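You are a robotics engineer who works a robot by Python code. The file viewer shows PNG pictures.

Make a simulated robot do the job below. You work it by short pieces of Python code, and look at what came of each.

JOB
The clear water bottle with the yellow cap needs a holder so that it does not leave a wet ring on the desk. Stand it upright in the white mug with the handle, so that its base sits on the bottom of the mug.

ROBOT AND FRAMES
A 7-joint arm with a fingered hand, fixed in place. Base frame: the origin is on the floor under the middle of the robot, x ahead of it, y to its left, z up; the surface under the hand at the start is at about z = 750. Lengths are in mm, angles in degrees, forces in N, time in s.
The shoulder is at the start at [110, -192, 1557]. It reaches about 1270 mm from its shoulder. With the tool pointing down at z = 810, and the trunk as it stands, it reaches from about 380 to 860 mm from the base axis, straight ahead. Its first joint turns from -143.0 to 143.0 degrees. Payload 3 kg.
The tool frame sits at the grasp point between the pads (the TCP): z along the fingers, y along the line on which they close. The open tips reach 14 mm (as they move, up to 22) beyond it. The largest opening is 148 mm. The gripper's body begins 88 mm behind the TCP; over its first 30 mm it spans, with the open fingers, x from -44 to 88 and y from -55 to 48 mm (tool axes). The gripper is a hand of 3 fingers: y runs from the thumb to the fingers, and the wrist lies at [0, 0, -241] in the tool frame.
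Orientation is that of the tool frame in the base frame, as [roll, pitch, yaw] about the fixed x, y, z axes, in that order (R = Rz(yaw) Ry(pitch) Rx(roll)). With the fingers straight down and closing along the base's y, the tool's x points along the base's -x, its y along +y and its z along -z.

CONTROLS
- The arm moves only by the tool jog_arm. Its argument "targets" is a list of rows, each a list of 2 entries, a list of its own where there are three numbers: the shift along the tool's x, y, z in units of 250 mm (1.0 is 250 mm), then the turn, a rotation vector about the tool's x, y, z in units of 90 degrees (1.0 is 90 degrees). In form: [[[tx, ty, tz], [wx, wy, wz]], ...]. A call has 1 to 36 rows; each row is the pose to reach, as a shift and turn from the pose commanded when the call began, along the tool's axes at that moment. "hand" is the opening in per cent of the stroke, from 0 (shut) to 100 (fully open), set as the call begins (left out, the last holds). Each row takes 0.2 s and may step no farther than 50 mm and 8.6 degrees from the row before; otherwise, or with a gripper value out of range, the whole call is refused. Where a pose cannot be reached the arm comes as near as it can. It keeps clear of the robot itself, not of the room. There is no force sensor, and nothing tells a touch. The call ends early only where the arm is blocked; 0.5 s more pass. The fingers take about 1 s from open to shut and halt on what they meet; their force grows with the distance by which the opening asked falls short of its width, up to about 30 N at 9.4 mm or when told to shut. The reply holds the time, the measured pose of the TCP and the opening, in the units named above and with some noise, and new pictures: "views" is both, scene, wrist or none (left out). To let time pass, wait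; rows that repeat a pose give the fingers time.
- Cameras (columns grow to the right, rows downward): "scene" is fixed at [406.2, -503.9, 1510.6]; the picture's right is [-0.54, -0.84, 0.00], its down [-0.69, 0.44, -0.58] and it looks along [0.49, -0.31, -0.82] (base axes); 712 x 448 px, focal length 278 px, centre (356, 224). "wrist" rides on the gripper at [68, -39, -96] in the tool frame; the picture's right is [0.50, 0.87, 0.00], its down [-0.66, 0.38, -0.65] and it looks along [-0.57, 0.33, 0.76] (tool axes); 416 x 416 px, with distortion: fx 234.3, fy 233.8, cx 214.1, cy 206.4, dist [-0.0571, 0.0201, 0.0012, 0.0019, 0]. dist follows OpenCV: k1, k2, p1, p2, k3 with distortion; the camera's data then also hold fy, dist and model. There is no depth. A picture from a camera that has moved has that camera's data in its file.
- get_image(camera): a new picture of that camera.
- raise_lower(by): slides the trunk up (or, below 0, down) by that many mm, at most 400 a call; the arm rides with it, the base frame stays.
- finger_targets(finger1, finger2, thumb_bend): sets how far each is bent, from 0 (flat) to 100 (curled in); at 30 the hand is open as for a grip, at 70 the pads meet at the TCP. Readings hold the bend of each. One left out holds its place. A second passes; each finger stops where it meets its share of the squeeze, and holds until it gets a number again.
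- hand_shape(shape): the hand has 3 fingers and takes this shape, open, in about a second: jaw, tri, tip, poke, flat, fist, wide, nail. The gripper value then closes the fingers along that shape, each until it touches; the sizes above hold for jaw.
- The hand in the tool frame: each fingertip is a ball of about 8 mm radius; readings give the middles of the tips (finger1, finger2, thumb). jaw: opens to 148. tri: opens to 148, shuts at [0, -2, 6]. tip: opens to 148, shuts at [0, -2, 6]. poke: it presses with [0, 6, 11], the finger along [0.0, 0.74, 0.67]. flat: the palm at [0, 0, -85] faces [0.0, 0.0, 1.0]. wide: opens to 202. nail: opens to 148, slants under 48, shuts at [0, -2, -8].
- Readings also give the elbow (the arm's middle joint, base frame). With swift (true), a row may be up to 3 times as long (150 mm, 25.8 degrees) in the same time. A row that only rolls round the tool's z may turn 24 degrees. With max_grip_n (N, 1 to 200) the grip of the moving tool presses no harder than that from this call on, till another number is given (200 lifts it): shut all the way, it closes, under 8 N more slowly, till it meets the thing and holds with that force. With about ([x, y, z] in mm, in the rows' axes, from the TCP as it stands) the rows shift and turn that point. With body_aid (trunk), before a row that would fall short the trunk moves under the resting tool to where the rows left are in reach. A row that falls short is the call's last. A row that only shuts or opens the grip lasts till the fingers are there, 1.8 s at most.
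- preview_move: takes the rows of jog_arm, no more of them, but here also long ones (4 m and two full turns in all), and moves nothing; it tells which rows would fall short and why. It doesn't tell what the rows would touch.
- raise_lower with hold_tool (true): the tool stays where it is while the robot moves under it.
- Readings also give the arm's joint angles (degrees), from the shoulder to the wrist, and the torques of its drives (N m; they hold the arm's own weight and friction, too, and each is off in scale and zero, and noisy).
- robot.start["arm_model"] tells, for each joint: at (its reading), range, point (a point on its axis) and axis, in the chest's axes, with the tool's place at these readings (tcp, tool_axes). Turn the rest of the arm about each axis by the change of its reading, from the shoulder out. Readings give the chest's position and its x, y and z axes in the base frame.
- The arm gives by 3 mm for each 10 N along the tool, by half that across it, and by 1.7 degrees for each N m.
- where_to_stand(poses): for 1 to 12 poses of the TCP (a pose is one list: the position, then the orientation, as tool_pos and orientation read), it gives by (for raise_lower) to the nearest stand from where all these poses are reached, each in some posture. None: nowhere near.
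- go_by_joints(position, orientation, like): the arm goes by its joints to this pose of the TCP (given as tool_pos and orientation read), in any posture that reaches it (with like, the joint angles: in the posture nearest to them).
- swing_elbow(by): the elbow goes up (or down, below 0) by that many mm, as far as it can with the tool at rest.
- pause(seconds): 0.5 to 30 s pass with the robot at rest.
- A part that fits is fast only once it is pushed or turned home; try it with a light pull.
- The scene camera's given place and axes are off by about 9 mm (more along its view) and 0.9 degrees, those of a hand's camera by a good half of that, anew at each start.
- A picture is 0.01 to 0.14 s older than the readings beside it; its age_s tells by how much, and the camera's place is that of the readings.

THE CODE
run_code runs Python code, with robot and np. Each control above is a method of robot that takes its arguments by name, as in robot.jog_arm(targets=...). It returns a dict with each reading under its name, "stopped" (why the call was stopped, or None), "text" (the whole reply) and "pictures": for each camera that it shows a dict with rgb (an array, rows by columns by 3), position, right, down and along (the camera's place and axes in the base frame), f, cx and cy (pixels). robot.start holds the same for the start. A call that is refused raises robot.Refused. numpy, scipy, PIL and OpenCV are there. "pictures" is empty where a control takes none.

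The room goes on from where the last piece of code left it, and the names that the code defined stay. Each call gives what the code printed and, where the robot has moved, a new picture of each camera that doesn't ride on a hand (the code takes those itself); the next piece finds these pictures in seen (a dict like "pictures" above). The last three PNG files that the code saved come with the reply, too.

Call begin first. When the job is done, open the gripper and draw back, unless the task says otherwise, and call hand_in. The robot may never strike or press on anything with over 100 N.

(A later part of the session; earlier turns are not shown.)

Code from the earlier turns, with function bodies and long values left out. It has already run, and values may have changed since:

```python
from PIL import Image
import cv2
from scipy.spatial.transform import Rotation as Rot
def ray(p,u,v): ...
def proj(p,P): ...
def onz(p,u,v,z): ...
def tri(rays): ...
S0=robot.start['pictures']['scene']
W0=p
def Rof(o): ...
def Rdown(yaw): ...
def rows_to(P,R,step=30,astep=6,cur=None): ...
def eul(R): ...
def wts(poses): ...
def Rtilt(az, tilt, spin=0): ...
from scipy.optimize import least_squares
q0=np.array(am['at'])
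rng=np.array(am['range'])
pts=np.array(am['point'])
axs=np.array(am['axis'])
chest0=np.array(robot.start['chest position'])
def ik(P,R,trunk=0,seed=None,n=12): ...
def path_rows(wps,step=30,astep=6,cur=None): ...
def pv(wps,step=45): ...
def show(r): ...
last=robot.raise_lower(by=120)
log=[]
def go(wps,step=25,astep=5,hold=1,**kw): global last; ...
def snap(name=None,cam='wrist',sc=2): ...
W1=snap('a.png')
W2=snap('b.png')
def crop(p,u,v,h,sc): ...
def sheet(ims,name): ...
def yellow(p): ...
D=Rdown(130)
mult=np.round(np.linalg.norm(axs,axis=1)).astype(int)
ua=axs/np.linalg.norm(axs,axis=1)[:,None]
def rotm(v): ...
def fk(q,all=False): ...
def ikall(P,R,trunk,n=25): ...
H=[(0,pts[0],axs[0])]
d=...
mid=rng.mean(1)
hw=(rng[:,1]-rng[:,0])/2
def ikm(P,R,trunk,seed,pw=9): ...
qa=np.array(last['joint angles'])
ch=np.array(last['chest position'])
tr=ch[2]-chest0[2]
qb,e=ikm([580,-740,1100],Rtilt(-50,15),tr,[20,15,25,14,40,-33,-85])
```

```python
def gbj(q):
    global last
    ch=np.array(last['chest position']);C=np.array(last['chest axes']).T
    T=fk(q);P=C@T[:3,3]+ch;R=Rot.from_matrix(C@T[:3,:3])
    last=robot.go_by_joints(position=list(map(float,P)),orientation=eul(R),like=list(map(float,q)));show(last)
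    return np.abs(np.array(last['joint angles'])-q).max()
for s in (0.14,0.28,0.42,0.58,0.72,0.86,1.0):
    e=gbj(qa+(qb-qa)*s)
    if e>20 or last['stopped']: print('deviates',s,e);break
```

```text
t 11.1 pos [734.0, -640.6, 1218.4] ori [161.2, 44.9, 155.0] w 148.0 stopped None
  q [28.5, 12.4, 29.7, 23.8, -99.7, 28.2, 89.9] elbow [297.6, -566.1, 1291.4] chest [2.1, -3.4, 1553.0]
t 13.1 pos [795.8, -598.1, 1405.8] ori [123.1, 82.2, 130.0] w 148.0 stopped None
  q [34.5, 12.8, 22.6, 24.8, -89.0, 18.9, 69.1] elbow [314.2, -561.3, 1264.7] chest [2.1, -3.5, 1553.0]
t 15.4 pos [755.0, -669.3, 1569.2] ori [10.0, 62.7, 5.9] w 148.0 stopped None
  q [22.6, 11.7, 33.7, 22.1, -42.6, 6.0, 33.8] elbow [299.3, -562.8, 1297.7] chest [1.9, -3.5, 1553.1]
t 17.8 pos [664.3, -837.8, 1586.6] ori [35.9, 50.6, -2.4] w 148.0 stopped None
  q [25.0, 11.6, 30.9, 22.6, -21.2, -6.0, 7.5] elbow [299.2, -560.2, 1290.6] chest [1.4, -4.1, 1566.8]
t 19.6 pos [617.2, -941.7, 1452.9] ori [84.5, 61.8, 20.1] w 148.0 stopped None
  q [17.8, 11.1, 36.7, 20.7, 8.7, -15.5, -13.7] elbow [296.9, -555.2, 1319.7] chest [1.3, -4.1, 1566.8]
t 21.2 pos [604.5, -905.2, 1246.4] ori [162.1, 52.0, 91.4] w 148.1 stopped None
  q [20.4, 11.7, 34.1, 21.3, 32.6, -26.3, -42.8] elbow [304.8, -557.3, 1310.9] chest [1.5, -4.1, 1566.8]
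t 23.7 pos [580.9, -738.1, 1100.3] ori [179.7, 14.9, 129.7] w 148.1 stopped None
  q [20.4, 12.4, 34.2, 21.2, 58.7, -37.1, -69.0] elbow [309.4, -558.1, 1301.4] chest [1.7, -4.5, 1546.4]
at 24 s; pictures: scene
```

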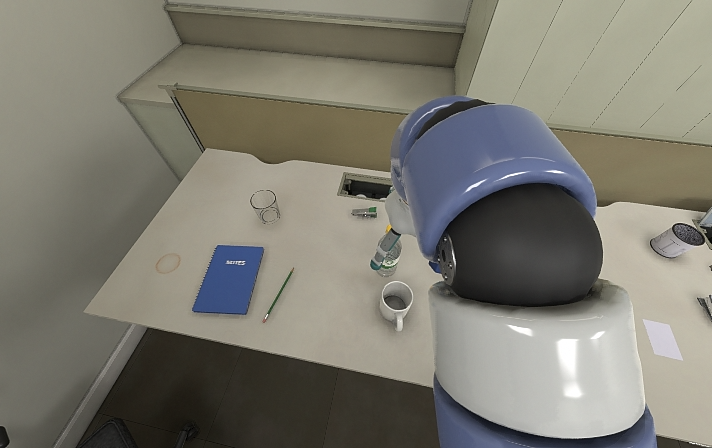

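```python
views=[]
def view():
    global last
    last=robot.pause(seconds=0.6);r=robot.get_image(camera='wrist');p=r['pictures']['wrist'];p['tp']=np.array(last['tool_pos']);p['ori']=last['orientation'];views.append(p);return p
def big(p,sc=2): return Image.fromarray(p['rgb']).resize((int(416*sc),int(416*sc)),Image.BICUBIC)
go([([590,-745,1040],Rdown(130))]);view()
go([([590,-745,1040],Rdown(190))],astep=7);view()
go([([620,-760,1040],Rdown(60))],astep=7);view()
go([([640,-770,1040],Rdown(-10))],astep=7);view()
go([([640,-770,1040],Rdown(-60))],astep=7);view()
sheet([big(v,1.5) for v in views[:3]],'a.png');sheet([big(v,1.5) for v in views[3:]],'b.png')
```

```text
t 25.6 pos [588.7, -745.2, 1039.7] ori [-179.7, 0.0, 130.4] w 148.1 stopped None
  q [12.9, 17.2, 28.8, 13.3, 34.9, -38.4, -87.4] elbow [411.6, -546.8, 1299.4] chest [2.5, -3.6, 1547.6]
t 28.5 pos [590.6, -743.0, 1041.4] ori [179.7, -0.2, -170.1] w 148.1 stopped None
  q [11.7, 17.7, 29.2, 12.7, 34.5, -38.4, -147.9] elbow [415.2, -546.1, 1300.5] chest [2.1, -4.1, 1546.0]
t 33.4 pos [620.7, -762.4, 1040.1] ori [179.7, 0.1, 60.2] w 148.1 stopped None
  q [4.3, 28.3, 29.3, -0.3, 4.5, -28.5, -33.3] elbow [502.8, -531.0, 1406.5] chest [2.0, -4.9, 1552.4]
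t 36.7 pos [642.1, -771.1, 1040.3] ori [-179.9, 0.4, -10.3] w 148.1 stopped None
  q [11.7, 28.9, 24.0, -0.7, 2.2, -28.3, 40.4] elbow [514.5, -552.2, 1412.7] chest [2.1, -5.1, 1552.4]
t 39.6 pos [638.6, -770.0, 1040.0] ori [-179.9, 0.0, -59.7] w 148.1 stopped None
  q [10.5, 29.3, 25.1, -1.3, 1.9, -27.7, 89.0] elbow [513.3, -547.3, 1416.0] chest [2.0, -5.0, 1552.4]
at 40 s; pictures: scene, a.png, b.png
```

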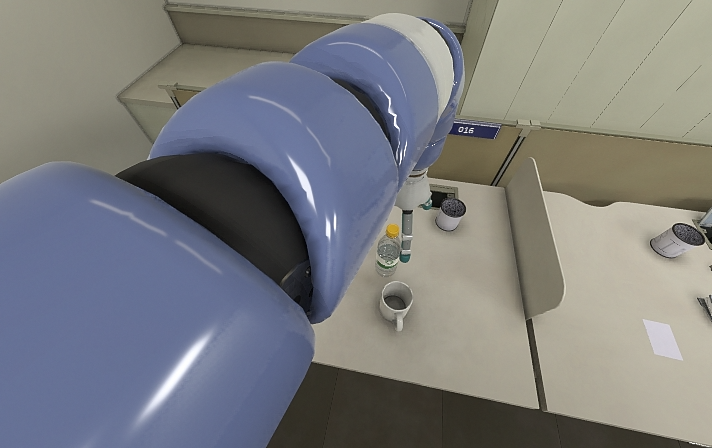

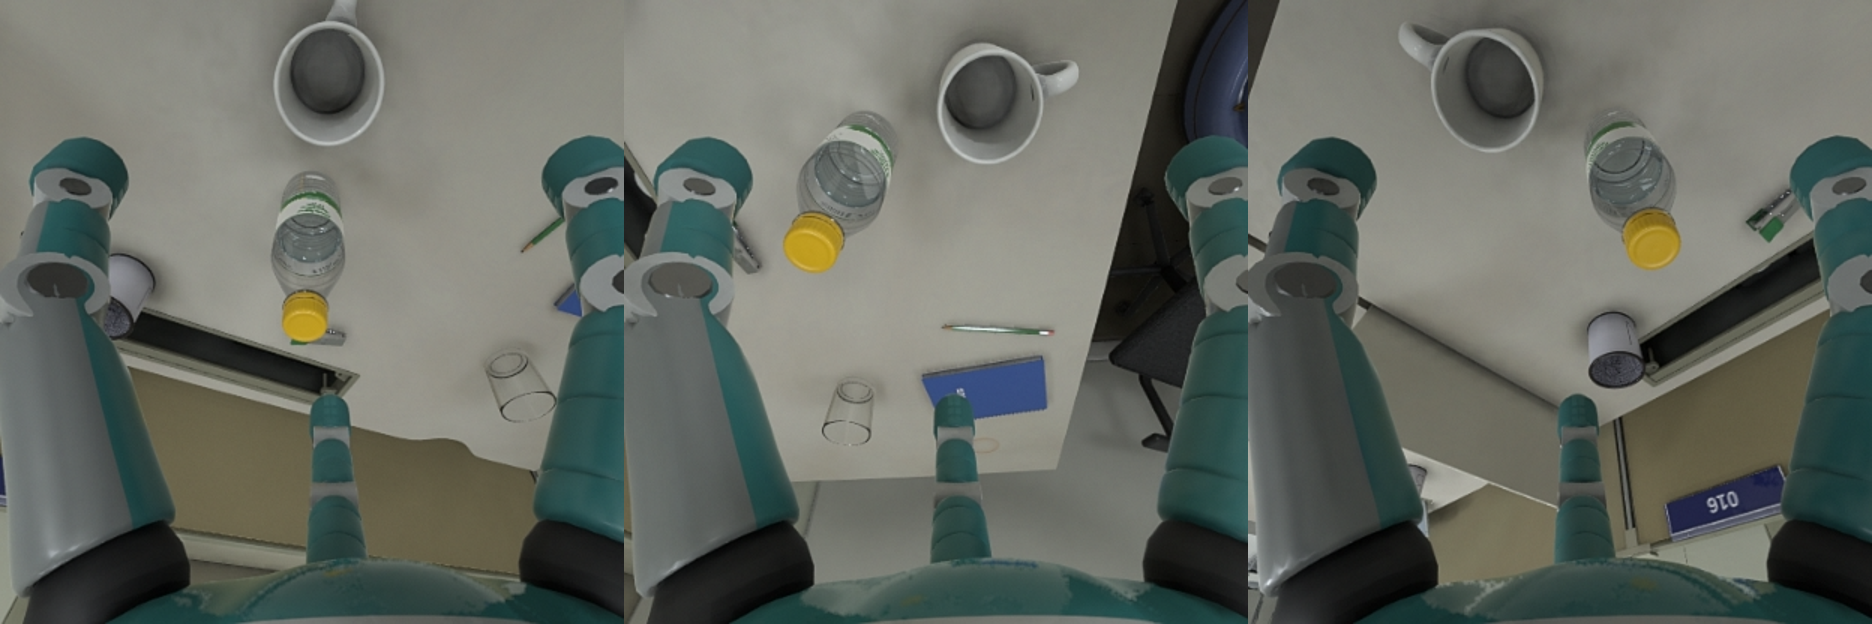

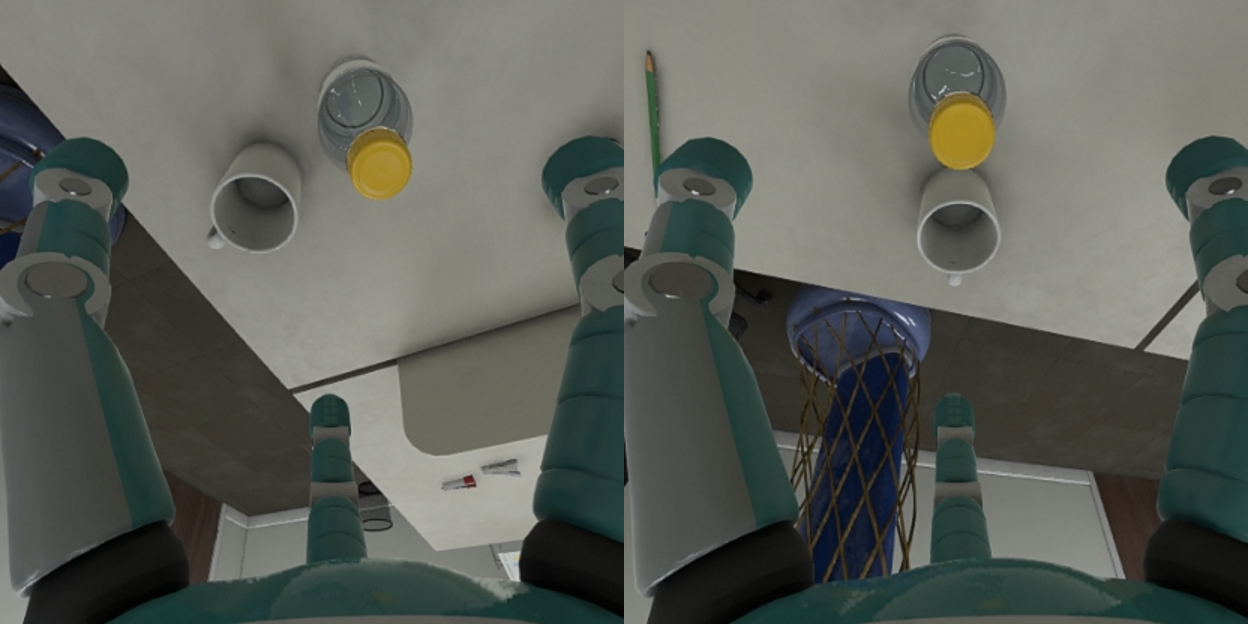

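```python
from scipy.ndimage import map_coordinates,gaussian_filter
allv=[W1,W2]+views
def corr(p,x):
    B=np.stack([p['right'],p['down'],p['along']],1);U,_,Vt=np.linalg.svd(B);B=U@Vt
    B2=B@rotm(np.array(x[3:6],float));q=dict(p);q['position']=p['position']+B@x[:3];q['right'],q['down'],q['along']=B2.T;return q
def circ(c,r,n=72):
    a=np.linspace(0,2*np.pi,n,endpoint=False);return np.array(c)+r*np.stack([np.cos(a),np.sin(a),0*a],1)
def rimpts(p,c,r,w=4):
    uv=proj(p,circ(c,r));cc=uv.mean(0);g=gaussian_filter(p['rgb'].astype(float).mean(2),0.6);out=[]
    for u in uv:
        n=(u-cc)/np.linalg.norm(u-cc);t=np.arange(-w,w+.01,.25);P=u+t[:,None]*n
        if P.min()<3 or P.max()>412:continue
        f=lambda o:map_coordinates(g,[(P+o*n)[:,1],(P+o*n)[:,0]],order=3)
        s=f(0)-np.maximum(f(2.2),f(-2.2));i=np.argmax(s)
        if s[i]>6 and 0<i<len(t)-1: out.append(P[i])
    return np.array(out)
cs=[(320.2,115.3),None,(219.3,54.5),(243.7,68.3),(158,59.5),(169.5,141),(223,157.5)]
print(tri([ray(p,*c) for p,c in zip(allv,cs) if c]))
print(tri([ray(p,*yellow(p)[0]) for p in allv]))
M,_=tri([ray(p,*c) for p,c in zip(allv,cs) if c])
x=np.r_[np.zeros(6),M,39,663,-787,952]
caps=[yellow(p)[0] for p in allv]
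for it in range(3):
    RP=[rimpts(corr(p,x),x[6:9],x[9],6 if it==0 else 3) for p in allv]
    def f(x):
        res=[x[:3]/5,x[3:6]/0.6]
        for p,rp,c in zip(allv,RP,caps):
            q=corr(p,x)
            e=np.array([np.linalg.norm(onz(q,u,v,x[8])[:2]-x[6:8])-x[9] for u,v in rp]);res.append(e/1.0*np.sqrt(3/len(e)))
            res.append((proj(q,x[10:13])[0]-c)/0.8)
        return np.concatenate(res)
    s=least_squares(f,x,loss='soft_l1');x=s.x;print([len(r) for r in RP],x.round(2).tolist(),s.cost)
X=x.copy()
for p,rp,c in zip(allv,RP,caps):
    q=corr(p,x);P=np.array([onz(q,u,v,x[8])[:2] for u,v in rp]);ss=least_squares(lambda y:np.linalg.norm(P-y[:2],axis=1)-y[2],[*x[6:8],39],loss='soft_l1');print(ss.x,onz(q,*c,x[12]))
```

```text
(array([ 553.7, -731.6,  828.9]), [np.float64(6.195075862009882), np.float64(4.028891051336578), np.float64(5.562426691088676), np.float64(4.457029488594819), np.float64(3.6465396520465694), np.float64(4.661021996200309)])
(array([ 666.6, -789.8,  949.4]), [np.float64(2.2730141784148756), np.float64(1.7893835518736518), np.float64(2.5374547640668266), np.float64(2.5394759393771142), np.float64(3.0740156377824626), np.float64(5.151533981033425), np.float64(4.994065547307492)])
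[72, 44, 72, 72, 72, 69, 72] [-5.22, 0.87, 0.22, -0.34, 0.32, 0.28, 555.05, -733.4, 843.29, 38.11, 664.74, -789.96, 954.56] 5.513181818907352
[72, 47, 72, 72, 72, 69, 71] [-5.19, 0.9, 0.2, -0.34, 0.31, 0.28, 555.03, -733.41, 843.3, 38.12, 664.74, -789.97, 954.58] 5.509568786031377
[72, 47, 72, 72, 72, 69, 71] [-5.19, 0.9, 0.2, -0.33, 0.31, 0.28, 555.02, -733.4, 843.26, 38.13, 664.74, -789.97, 954.57] 5.55123239172349
[ 555.2 -733.3   38.1] [ 665.7 -790.5  954.6]
[ 554.3 -733.8   38.1] [ 663.9 -790.1  954.6]
[ 554.9 -733.4   37.9] [ 664.1 -790.1  954.6]
[ 555.3 -732.8   38.1] [ 665.3 -789.7  954.6]
[ 555.3 -733.3   38.1] [ 664.8 -789.2  954.6]
[ 554.8 -733.9   38.5] [ 665.  -791.   954.6]
[ 555.4 -733.3   38.4] [ 664.6 -789.7  954.6]
at 40 s; pictures: none, as the robot has not moved
```

```python
from PIL import ImageDraw
def overlay(p,circles,ctr,h=60,sc=6,cal=True):
    q=corr(p,X) if cal else p
    u,v=np.round(proj(q,np.array(ctr,float))[0]).astype(int);im=crop(p,u,v,h,sc);d=ImageDraw.Draw(im)
    for c,r,col in circles:
        for a in proj(q,circ(c,r,60)):
            x_,y_=(a[0]-u+h+.5)*sc,(a[1]-v+h+.5)*sc;d.ellipse([x_-1,y_-1,x_+1,y_+1],fill=col)
    return im
B=X[10:12];Mg=X[6:8]
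# cap silhouette fit
def capres(y):
    res=[]
    for p in allv:
        q=corr(p,X);m=yellow(p)[2];m=cv2.resize(m.astype(np.float32),None,fx=4,fy=4,interpolation=cv2.INTER_LINEAR)>.5
        vv,uu=np.nonzero(m);P=np.stack([uu,vv],1)/4-.375
        uv=proj(q,np.vstack([circ([y[0],y[1],y[2]],y[4]),circ([y[0],y[1],y[3]],y[4])]))
        a=np.linspace(0,2*np.pi,16,endpoint=False);N=np.stack([np.cos(a),np.sin(a)])
        res.append((P@N).max(0)-(uv@N).max(0))
    return np.concatenate(res)
s=least_squares(capres,[*B,962,947,15]);print(s.x,np.std(s.fun))
cs_=[([*B,962],15,'red'),([*B,947],15,'red'),([*B,755],28,'blue'),([*B,870],28,'magenta')]
sheet([overlay(W0,cs_,[*B,860],70,5),overlay(W1,cs_,[*B,860],70,5),overlay(views[0],cs_,[*B,880],70,5)],'a.png')
cm=[([*Mg,843.3],36,'red'),([*Mg,757],35,'yellow'),([*Mg,750],40,'blue')]
sheet([overlay(W0,cm,[*Mg,800],50,6),overlay(views[0],cm,[*Mg,820],50,6),overlay(views[3],cm,[*Mg,820],50,6)],'b.png')
```

```text
[ 664.7 -789.9  963.3  945.9   14.6] 0.6531634272629295
at 40 s; pictures: b.png
```

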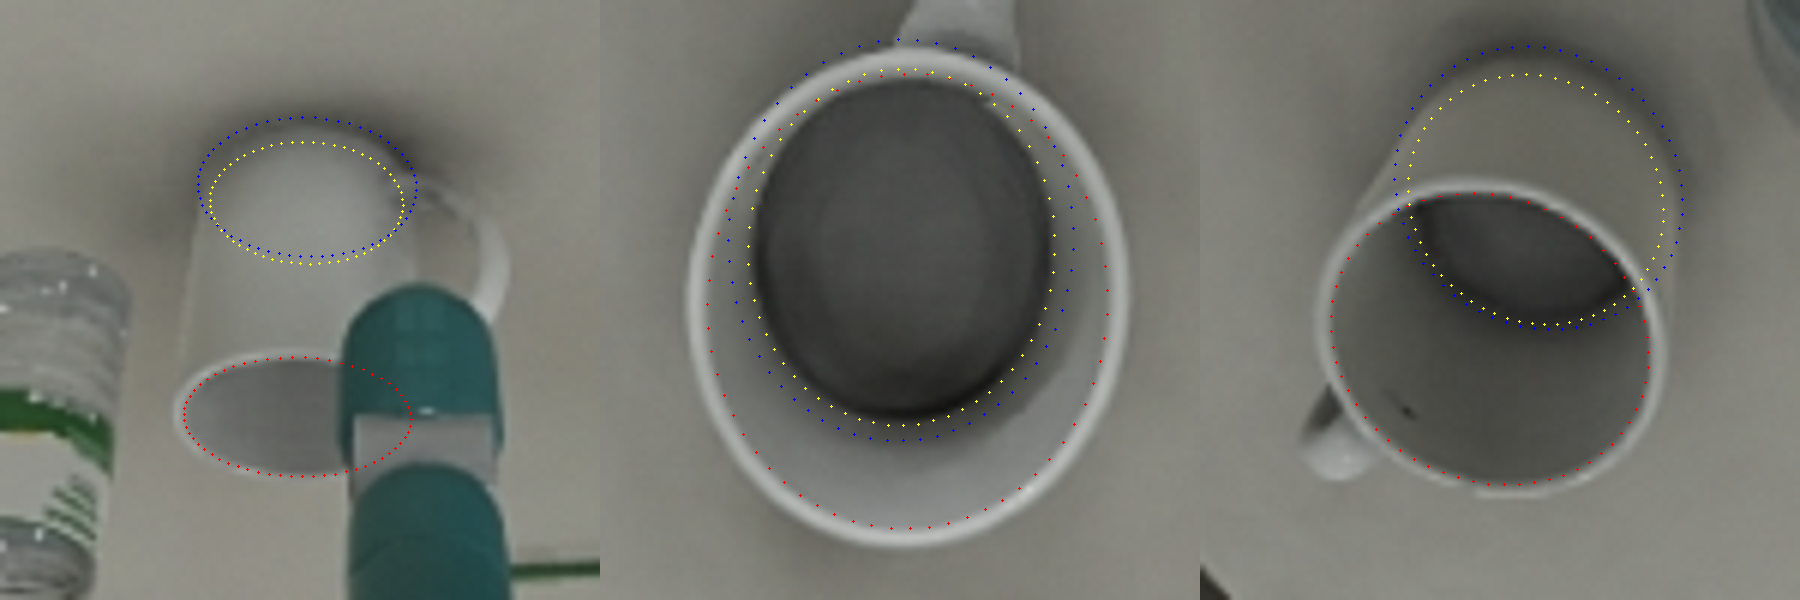

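View /workdir/runs/start0/a.png

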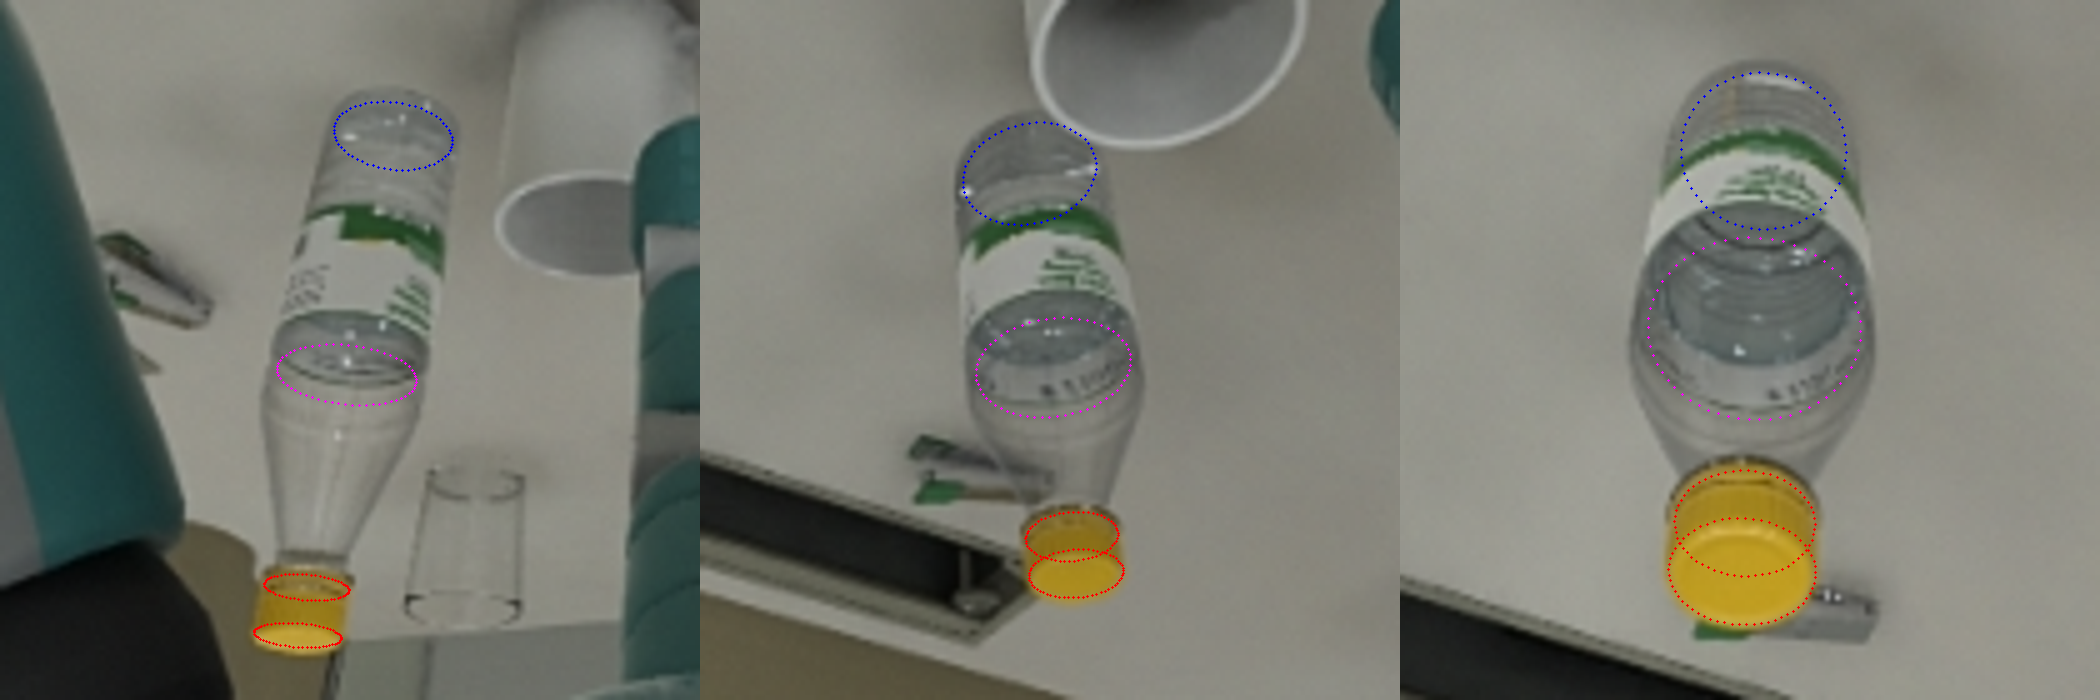

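```python
D=Rdown(0);B=np.array([664.7,-790.0]);Mg=np.array([555.0,-733.4])
pv([([*B,1020],D)])
go([([*B,1020],D)],astep=7)
def hand(h,**kw):
    global last
    last=robot.jog_arm(targets=[[[0,0,0],[0,0,0]]]*3,hand=h,**kw);print(h,last['gripper_width'],last['fingertips'],last['bend'],last['stopped']);return last
for h in (45,30,20,15): 
    hand(h)
    if h==20: pa=view()
hand(45);pb=view();show(last)
sheet([big(pa,2),big(pb,2)],'c.png')
```

```text
8 every row is in reach
t 42.7 pos [664.7, -787.8, 1020.3] ori [-179.8, 0.0, -0.2] w 148.1 stopped None
  q [26.0, 26.2, 14.2, 2.7, 5.4, -30.2, 36.3] elbow [510.2, -575.0, 1369.3] chest [2.0, -5.2, 1552.4]
45 67.2 [[36.1, 19.9, 6.4], [-35.9, 20.7, 6.5], [-0.5, -41.2, 5.9]] [52.0, 52.0, 52.0] None
30 43.0 [[24.4, 13.9, 5.9], [-26.7, 13.8, 5.8], [0.0, -29.8, 6.2]] [58.0, 58.0, 58.0] None
20 29.9 [[18.0, 10.8, 4.5], [-17.7, 11.8, 5.3], [1.0, -22.6, 6.1]] [63.0, 63.0, 61.0] None
15 23.0 [[15.7, 9.0, 6.1], [-17.0, 9.2, 5.9], [-0.2, -18.3, 5.9]] [65.0, 65.0, 64.0] None
45 65.7 [[36.1, 21.0, 6.6], [-35.3, 19.7, 5.8], [-0.3, -41.2, 7.0]] [52.0, 52.0, 52.0] None
t 51.4 pos [664.8, -787.7, 1020.3] ori [-179.8, 0.0, -0.2] w 65.7 stopped None
  q [25.9, 26.2, 14.3, 2.7, 5.4, -30.2, 36.3] elbow [510.2, -575.0, 1369.3] chest [2.0, -5.2, 1552.4]
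at 51 s; pictures: scene, c.png
```

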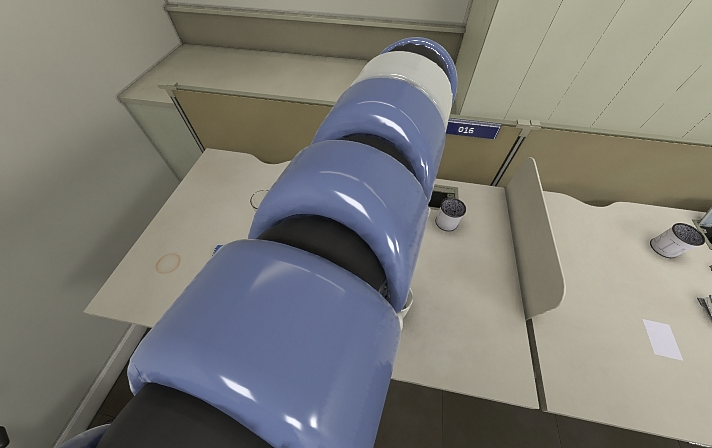

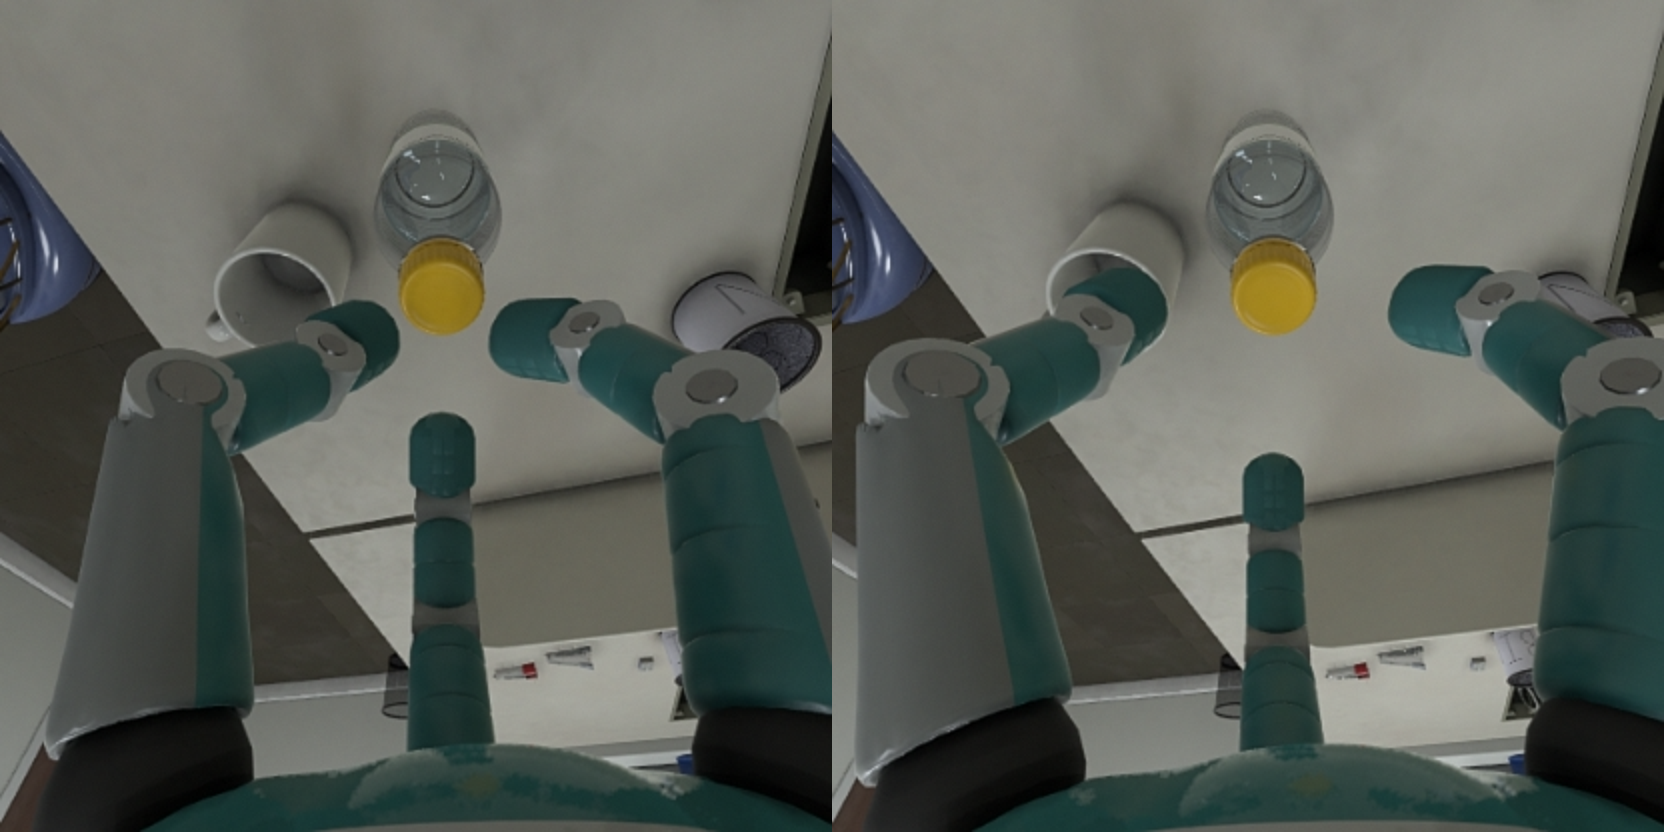

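```python
last=robot.raise_lower(by=-40);show(last)
def settle(P,R,n=2,tol=0.7):
    global last
    for i in range(n):
        last=robot.pause(seconds=0.5)
        e=np.array(P)-last['tool_pos'];a=np.degrees((Rof(last['orientation']).inv()*R).magnitude())
        if np.linalg.norm(e)<tol and a<0.25:break
        go([(P,R)],step=8,hold=2)
settle([*B,980],D)
p=view();q=corr(p,X);print('cap',onz(q,*yellow(p)[0],954.6))
go([([*B,959],D)],step=6,hold=2)
settle([*B,959],D,1)
p=view();q=corr(p,X);print('cap',onz(q,*yellow(p)[0],954.6));show(last)
big(p).save('c.png')
```

```text
t 52.4 pos [666.1, -788.1, 980.6] ori [-179.8, 0.0, -0.2] w 65.7 stopped None
  q [25.8, 26.4, 14.3, 2.4, 5.2, -30.0, 36.2] elbow [512.9, -574.6, 1332.1] chest [3.0, -4.4, 1513.2]
t 53.6 pos [666.0, -790.3, 980.3] ori [179.4, -0.2, -0.1] w 65.7 stopped None
  q [25.4, 26.2, 14.5, 2.7, 5.3, -30.0, 36.2] elbow [511.9, -577.3, 1327.4] chest [3.0, -4.3, 1513.3]
t 55.0 pos [664.1, -790.2, 979.8] ori [-179.8, 0.1, -0.2] w 65.7 stopped None
  q [26.9, 26.7, 13.7, 2.0, 4.6, -29.7, 36.2] elbow [513.0, -580.8, 1338.1] chest [3.0, -4.4, 1513.3]
cap [ 664.2 -788.9  954.6]
t 57.6 pos [664.3, -790.8, 958.2] ori [-179.9, -0.2, 0.3] w 65.6 stopped None
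  q [29.2, 26.6, 12.1, 1.3, 4.4, -28.5, 36.3] elbow [511.8, -585.3, 1325.8] chest [3.0, -4.4, 1513.3]
t 59.4 pos [665.3, -788.2, 958.8] ori [-179.9, -0.1, -0.2] w 65.6 stopped None
  q [28.7, 26.6, 12.4, 1.3, 4.4, -28.5, 36.8] elbow [513.5, -584.1, 1326.7] chest [3.0, -4.3, 1513.3]
cap [ 663.8 -789.1  954.6]
t 60.0 pos [665.4, -788.2, 958.8] ori [-179.9, -0.1, -0.2] w 65.6 stopped None
  q [28.7, 26.6, 12.4, 1.3, 4.3, -28.5, 36.8] elbow [513.5, -584.1, 1326.7] chest [3.0, -4.4, 1513.3]
at 60 s; pictures: scene, c.png
```

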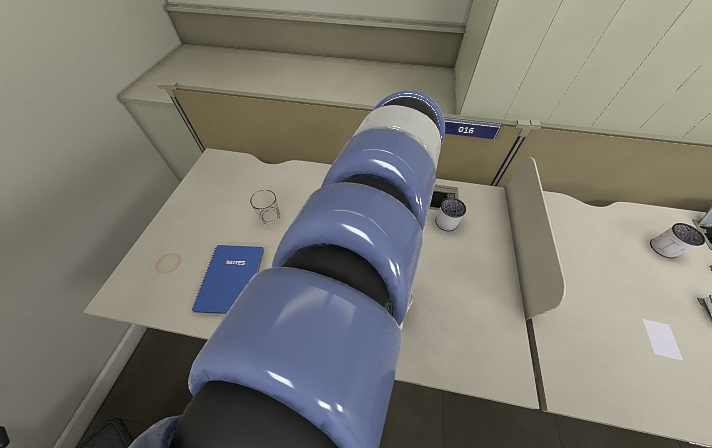

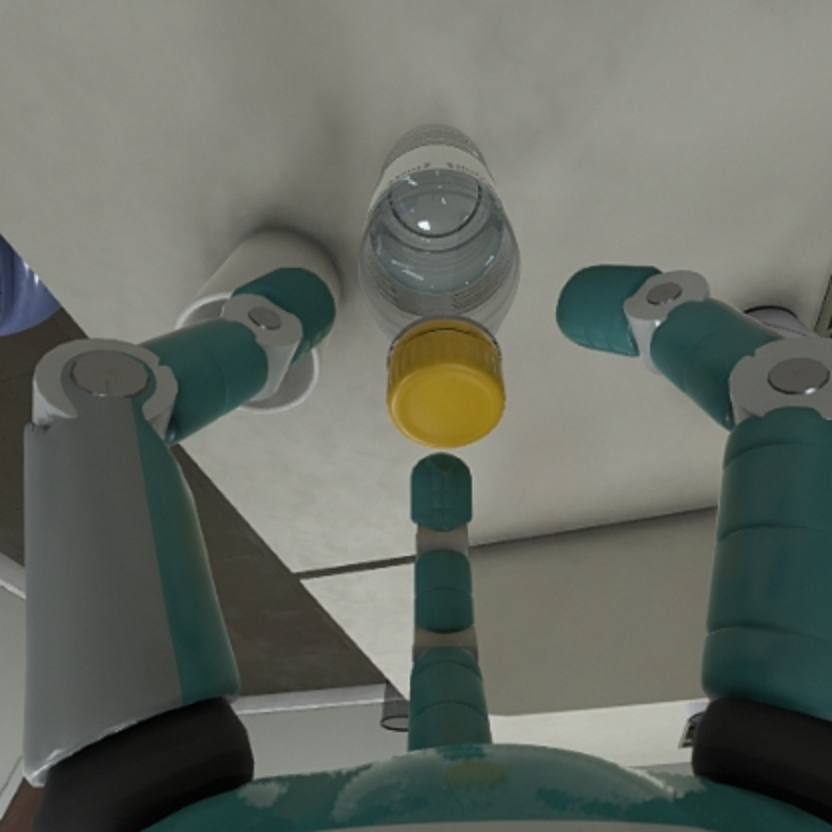

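```python
def nudge(d,n=2,hold=2,**kw):
    global last
    R0=Rof(last['orientation']);t=R0.inv().apply(np.array(d,float))/250
    rows=[[list(map(float,t*i/n)),[0,0,0]] for i in range(1,n+1)];rows+=[rows[-1]]*hold
    last=robot.jog_arm(targets=rows,**kw);show(last);return last
nudge([-0.7,-0.8,0])
hand(28);PRE=view()
hand(0,max_grip_n=22);G0=view();show(last);print(last['fingertips'],last['joint torques'])
sheet([big(PRE,2),big(G0,2)],'c.png')
```

```text
t 60.8 pos [663.6, -791.1, 959.3] ori [-179.9, -0.1, -0.2] w 65.6 stopped None
  q [28.8, 26.6, 12.4, 1.3, 4.3, -28.5, 36.7] elbow [508.4, -581.9, 1330.5] chest [3.0, -4.4, 1513.3]
28 41.6 [[23.5, 14.3, 5.7], [-24.2, 14.1, 5.8], [-0.3, -28.6, 6.0]] [59.0, 59.0, 59.0] None
0 26.3 [[18.0, 10.0, 5.0], [-6.5, 4.6, 1.7], [0.1, -18.6, 4.0]] [64.0, 72.0, 63.0] None
t 66.2 pos [663.9, -788.8, 958.8] ori [-179.9, -0.1, -0.2] w 26.5 stopped None
  q [28.4, 26.6, 12.6, 1.3, 4.4, -28.5, 36.6] elbow [512.5, -581.4, 1326.2] chest [3.3, -4.7, 1513.3]
[[18.0, 10.0, 5.0], [-5.2, 4.4, 2.5], [0.1, -18.6, 4.0]] [-0.86, 32.11, 1.05, 8.35, -0.07, 0.41, 0.06]
at 66 s; pictures: scene, c.png
```

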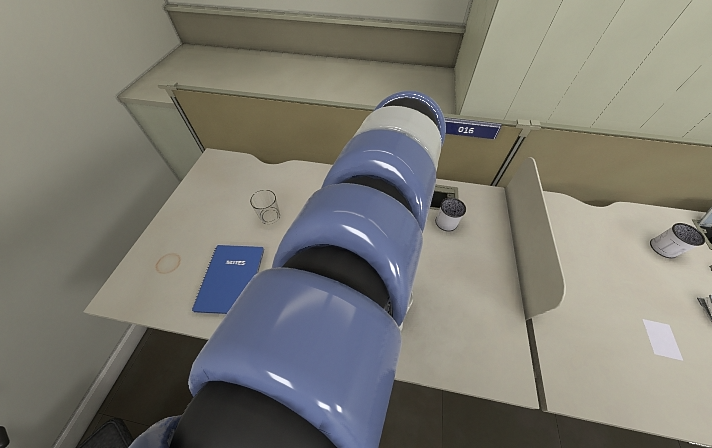

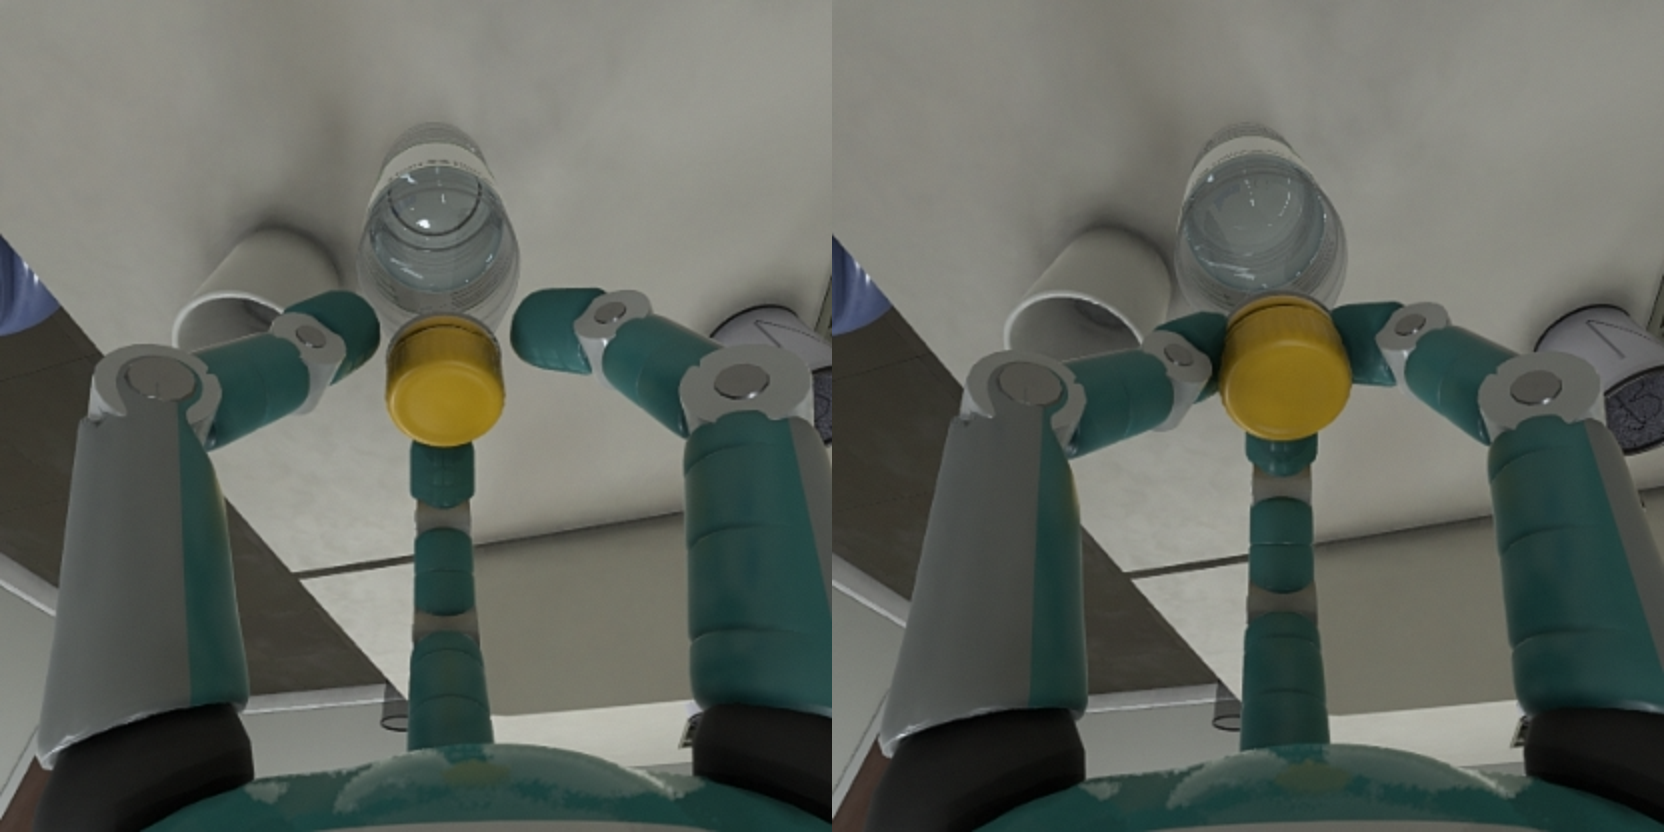

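```python
def toolcam(p):
    q=corr(p,X);R=Rof(p['ori']).inv();o=dict(q);o['position']=R.apply(q['position']-p['tp'])
    for k in('right','down','along'):o[k]=R.apply(q[k])
    return o
def capfit(p,r=14.9,h=17.4):
    q=toolcam(p);m=yellow(p)[2];m=cv2.resize(m.astype(np.float32),None,fx=4,fy=4,interpolation=cv2.INTER_LINEAR)>.5
    vv,uu=np.nonzero(m);P=np.stack([uu,vv],1)/4-.375
    a=np.linspace(0,2*np.pi,24,endpoint=False);N=np.stack([np.cos(a),np.sin(a)])
    def f(y):
        uv=proj(q,np.vstack([circ(y,r),circ(y+[0,0,h],r)]));return (P@N).max(0)-(uv@N).max(0)
    s=least_squares(f,np.array([0,0,-4.]),loss='soft_l1');return s.x,np.std(s.fun)
print(capfit(PRE),capfit(G0))
G1=view();print(capfit(G1),last['fingertips'],last['bend'])
ims=[]
for p,ft in ((PRE,[[23.5,14.3,5.7],[-24.2,14.1,5.8],[-0.3,-28.6,6]]),(G1,last['fingertips'])):
    im=crop(p,222,150,100,4);d=ImageDraw.Draw(im);q=toolcam(p)
    for t in ft:
        a=proj(q,np.array(t,float))[0];r_=8*234/((np.array(t)-q['position'])@q['along'])*4;x_,y_=(a[0]-122+.5)*4,(a[1]-50+.5)*4;d.ellipse([x_-r_,y_-r_,x_+r_,y_+r_],outline='red')
    ims.append(im)
sheet(ims,'c.png')
```

```text
(array([-1.6,  0.5, -1.3]), np.float64(0.9119938216063882)) (array([  7.6,  -1.6, -10.2]), np.float64(0.8399321036899057))
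(array([ 6.2, -1.4, -9. ]), np.float64(0.943981247648848)) [[18.0, 10.0, 5.0], [-8.8, 6.4, 3.4], [0.8, -19.3, 4.0]] [64.0, 69.0, 62.0]
at 67 s; pictures: scene, c.png
```

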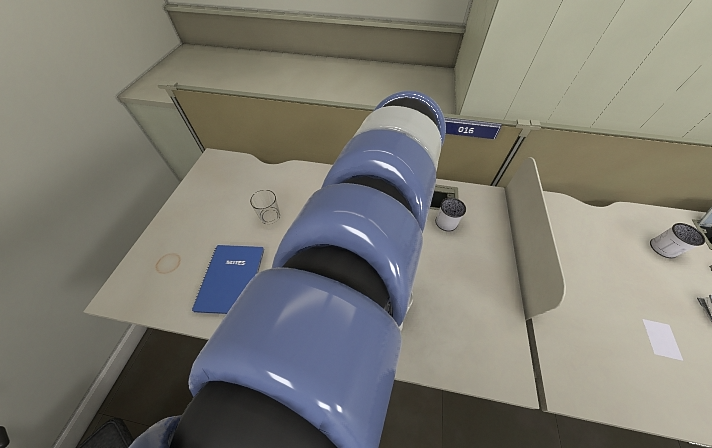

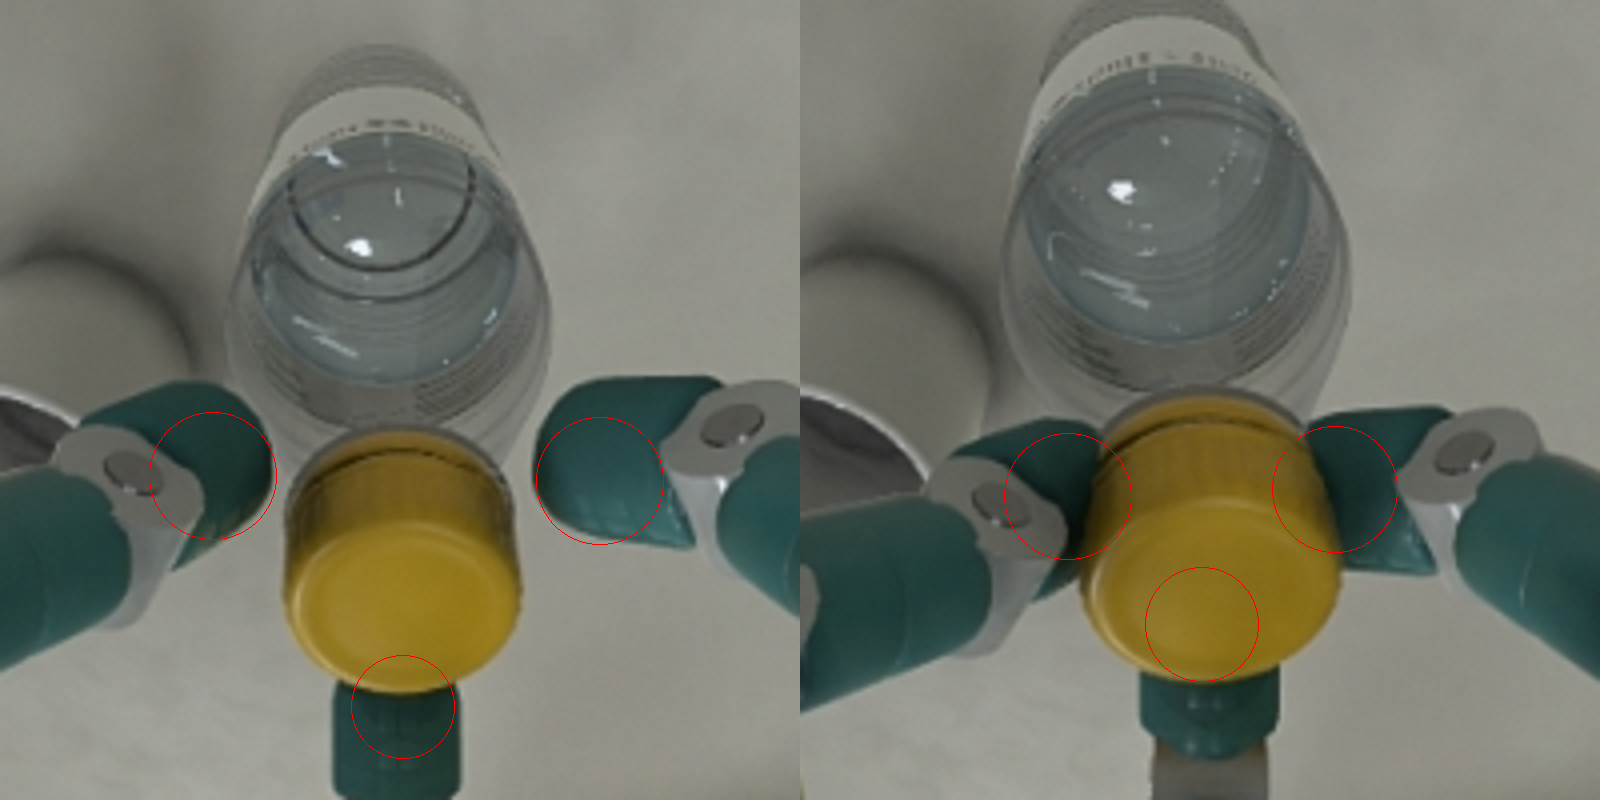

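```python
ims=[]
for i in range(6):
    p=view();print(last['clock'],capfit(p)[0],last['fingertips'],last['bend'],last['gripper_width'],last['tool_pos'],last['joint torques'])
    ims.append(Image.fromarray(p['rgb']).crop((160,10,280,250)).resize((300,600),Image.BICUBIC))
sheet(ims,'c.png')
```

```text
67.4 [ 6.1 -1.9 -9.3] [[15.9, 10.1, 3.7], [-8.4, 5.2, 3.0], [0.8, -19.3, 4.0]] [65.0, 71.0, 62.0] 27.5 [664.0, -788.8, 958.7] [-0.59, 31.88, 1.55, 9.28, -0.08, 0.33, -0.04]
68.0 [ 6.7 -2.3 -9.5] [[15.9, 10.1, 3.7], [-6.1, 4.5, 0.5], [0.8, -19.3, 4.0]] [65.0, 71.0, 62.0] 27.3 [663.9, -788.8, 958.8] [-1.21, 32.38, 0.51, 8.59, -0.09, 0.45, 0.04]
68.6 [ 6.5 -2.1 -9.3] [[15.9, 10.1, 3.7], [-7.2, 4.8, 0.5], [0.8, -19.3, 4.0]] [65.0, 71.0, 62.0] 27.0 [663.8, -788.8, 958.7] [-0.6, 31.56, 1.12, 8.69, -0.08, 0.24, 0.06]
69.2 [ 6.5 -2.3 -9.2] [[15.9, 10.1, 3.7], [-5.5, 5.3, 2.0], [0.8, -19.3, 4.0]] [65.0, 71.0, 62.0] 26.6 [663.9, -788.9, 958.7] [-0.46, 31.86, 1.3, 9.06, -0.05, 0.38, 0.08]
69.8 [ 6.6 -2.3 -9.4] [[15.9, 10.1, 3.7], [-5.5, 5.3, 2.0], [0.8, -19.3, 4.0]] [65.0, 71.0, 62.0] 26.6 [663.9, -788.8, 958.7] [-0.49, 31.72, 0.48, 8.64, -0.03, 0.26, 0.0]
70.4 [ 6.3 -2.  -9.1] [[15.9, 10.1, 3.7], [-6.7, 4.9, 1.9], [0.8, -19.3, 4.0]] [65.0, 71.0, 62.0] 26.7 [663.9, -788.8, 958.7] [-0.71, 31.78, 1.13, 8.52, -0.02, 0.31, 0.05]
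at 70 s; pictures: scene, c.png
```

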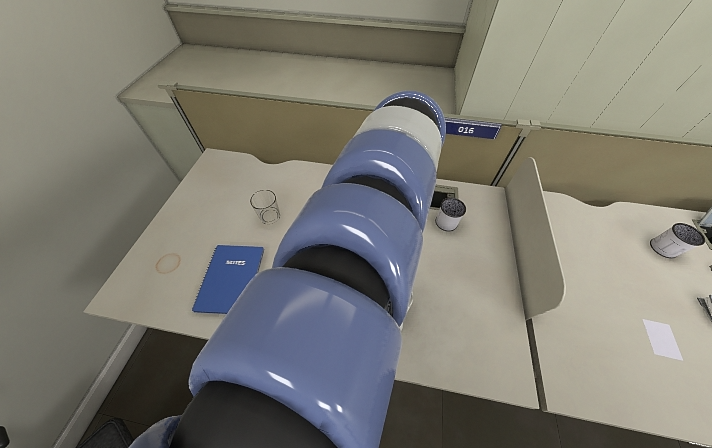

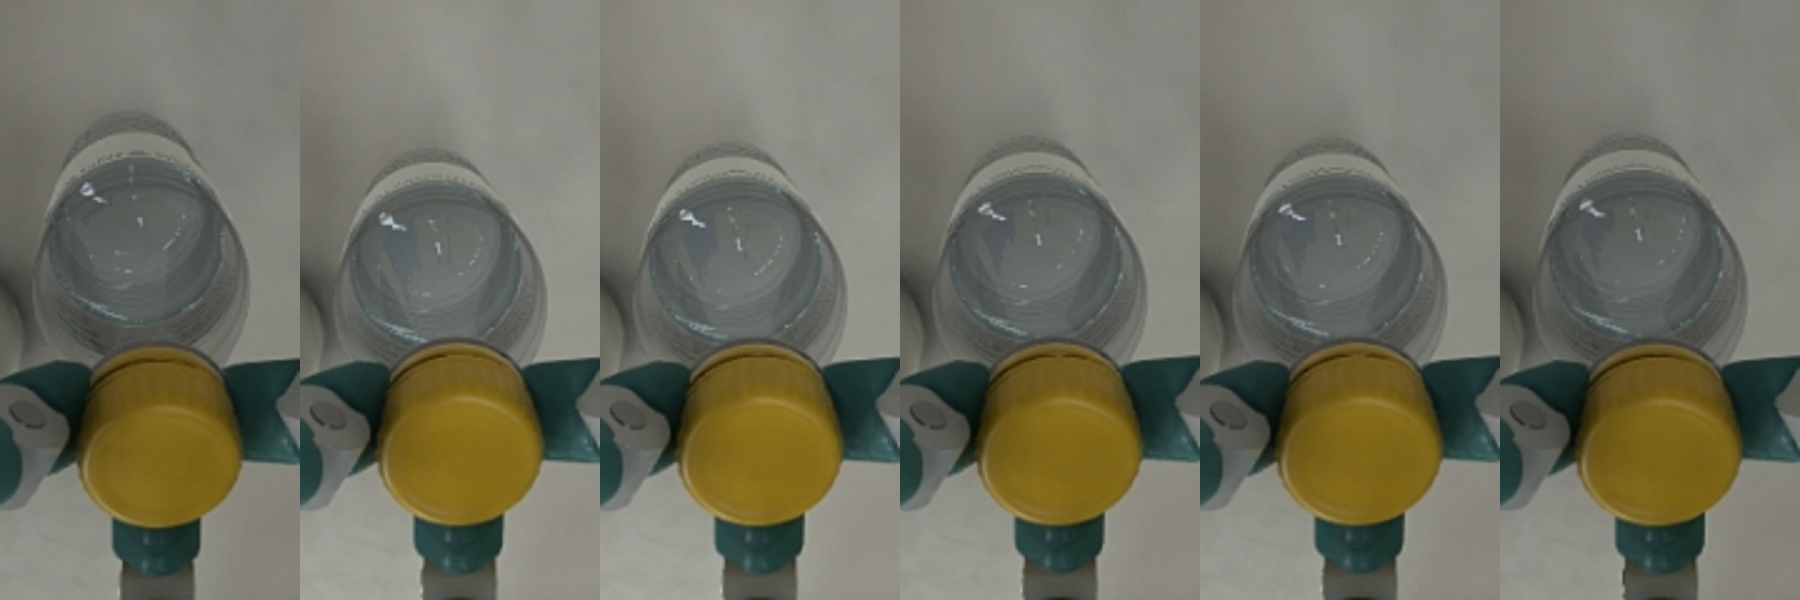

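```python
nudge([0,0,-7],n=5)
p1=view();print(capfit(p1),last['fingertips'])
hand(17);p2=view();print(capfit(p2))
hand(22);p3=view();print(capfit(p3))
hand(32);robot.pause(seconds=1);p4=view();print(capfit(p4));show(last)
sheet([Image.fromarray(p['rgb']).crop((130,10,310,270)).resize((450,650),Image.BICUBIC) for p in (p1,p2,p3,p4)],'c.png')
```

```text
t 72.4 pos [663.8, -790.3, 952.1] ori [-179.9, -0.2, -0.2] w 27.0 stopped None
  q [29.7, 26.5, 11.7, 1.1, 4.3, -28.2, 37.0] elbow [508.9, -585.6, 1324.3] chest [2.9, -4.3, 1513.4]
(array([ 6.6, -3.1, -9.6]), np.float64(0.8699272044760981)) [[15.9, 10.1, 3.7], [-5.9, 4.7, 2.2], [0.8, -19.3, 4.0]]
17 27.5 [[16.5, 10.2, 4.2], [-11.1, 5.3, 3.4], [0.0, -20.3, 5.8]] [64.0, 69.0, 62.0] None
(array([ 6.8, -3.2, -9.3]), np.float64(0.8709164934163902))
22 31.6 [[19.1, 12.4, 4.7], [-12.1, 7.2, 2.7], [-0.8, -22.6, 5.1]] [63.0, 68.0, 61.0] None
(array([  6.5,  -3.2, -11.1]), np.float64(0.8007982438557566))
32 46.6 [[27.2, 15.8, 6.8], [-27.3, 15.4, 5.8], [-0.1, -31.5, 5.7]] [57.0, 57.0, 58.0] None
(array([-4.9, -3.6, -9.7]), np.float64(1.1479820216127279))
t 79.4 pos [663.6, -789.1, 951.5] ori [-179.9, -0.1, -0.2] w 46.7 stopped None
  q [29.8, 26.5, 11.7, 1.1, 4.2, -28.2, 37.0] elbow [512.2, -583.3, 1323.6] chest [3.0, -4.4, 1513.3]
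at 79 s; pictures: scene, c.png
```

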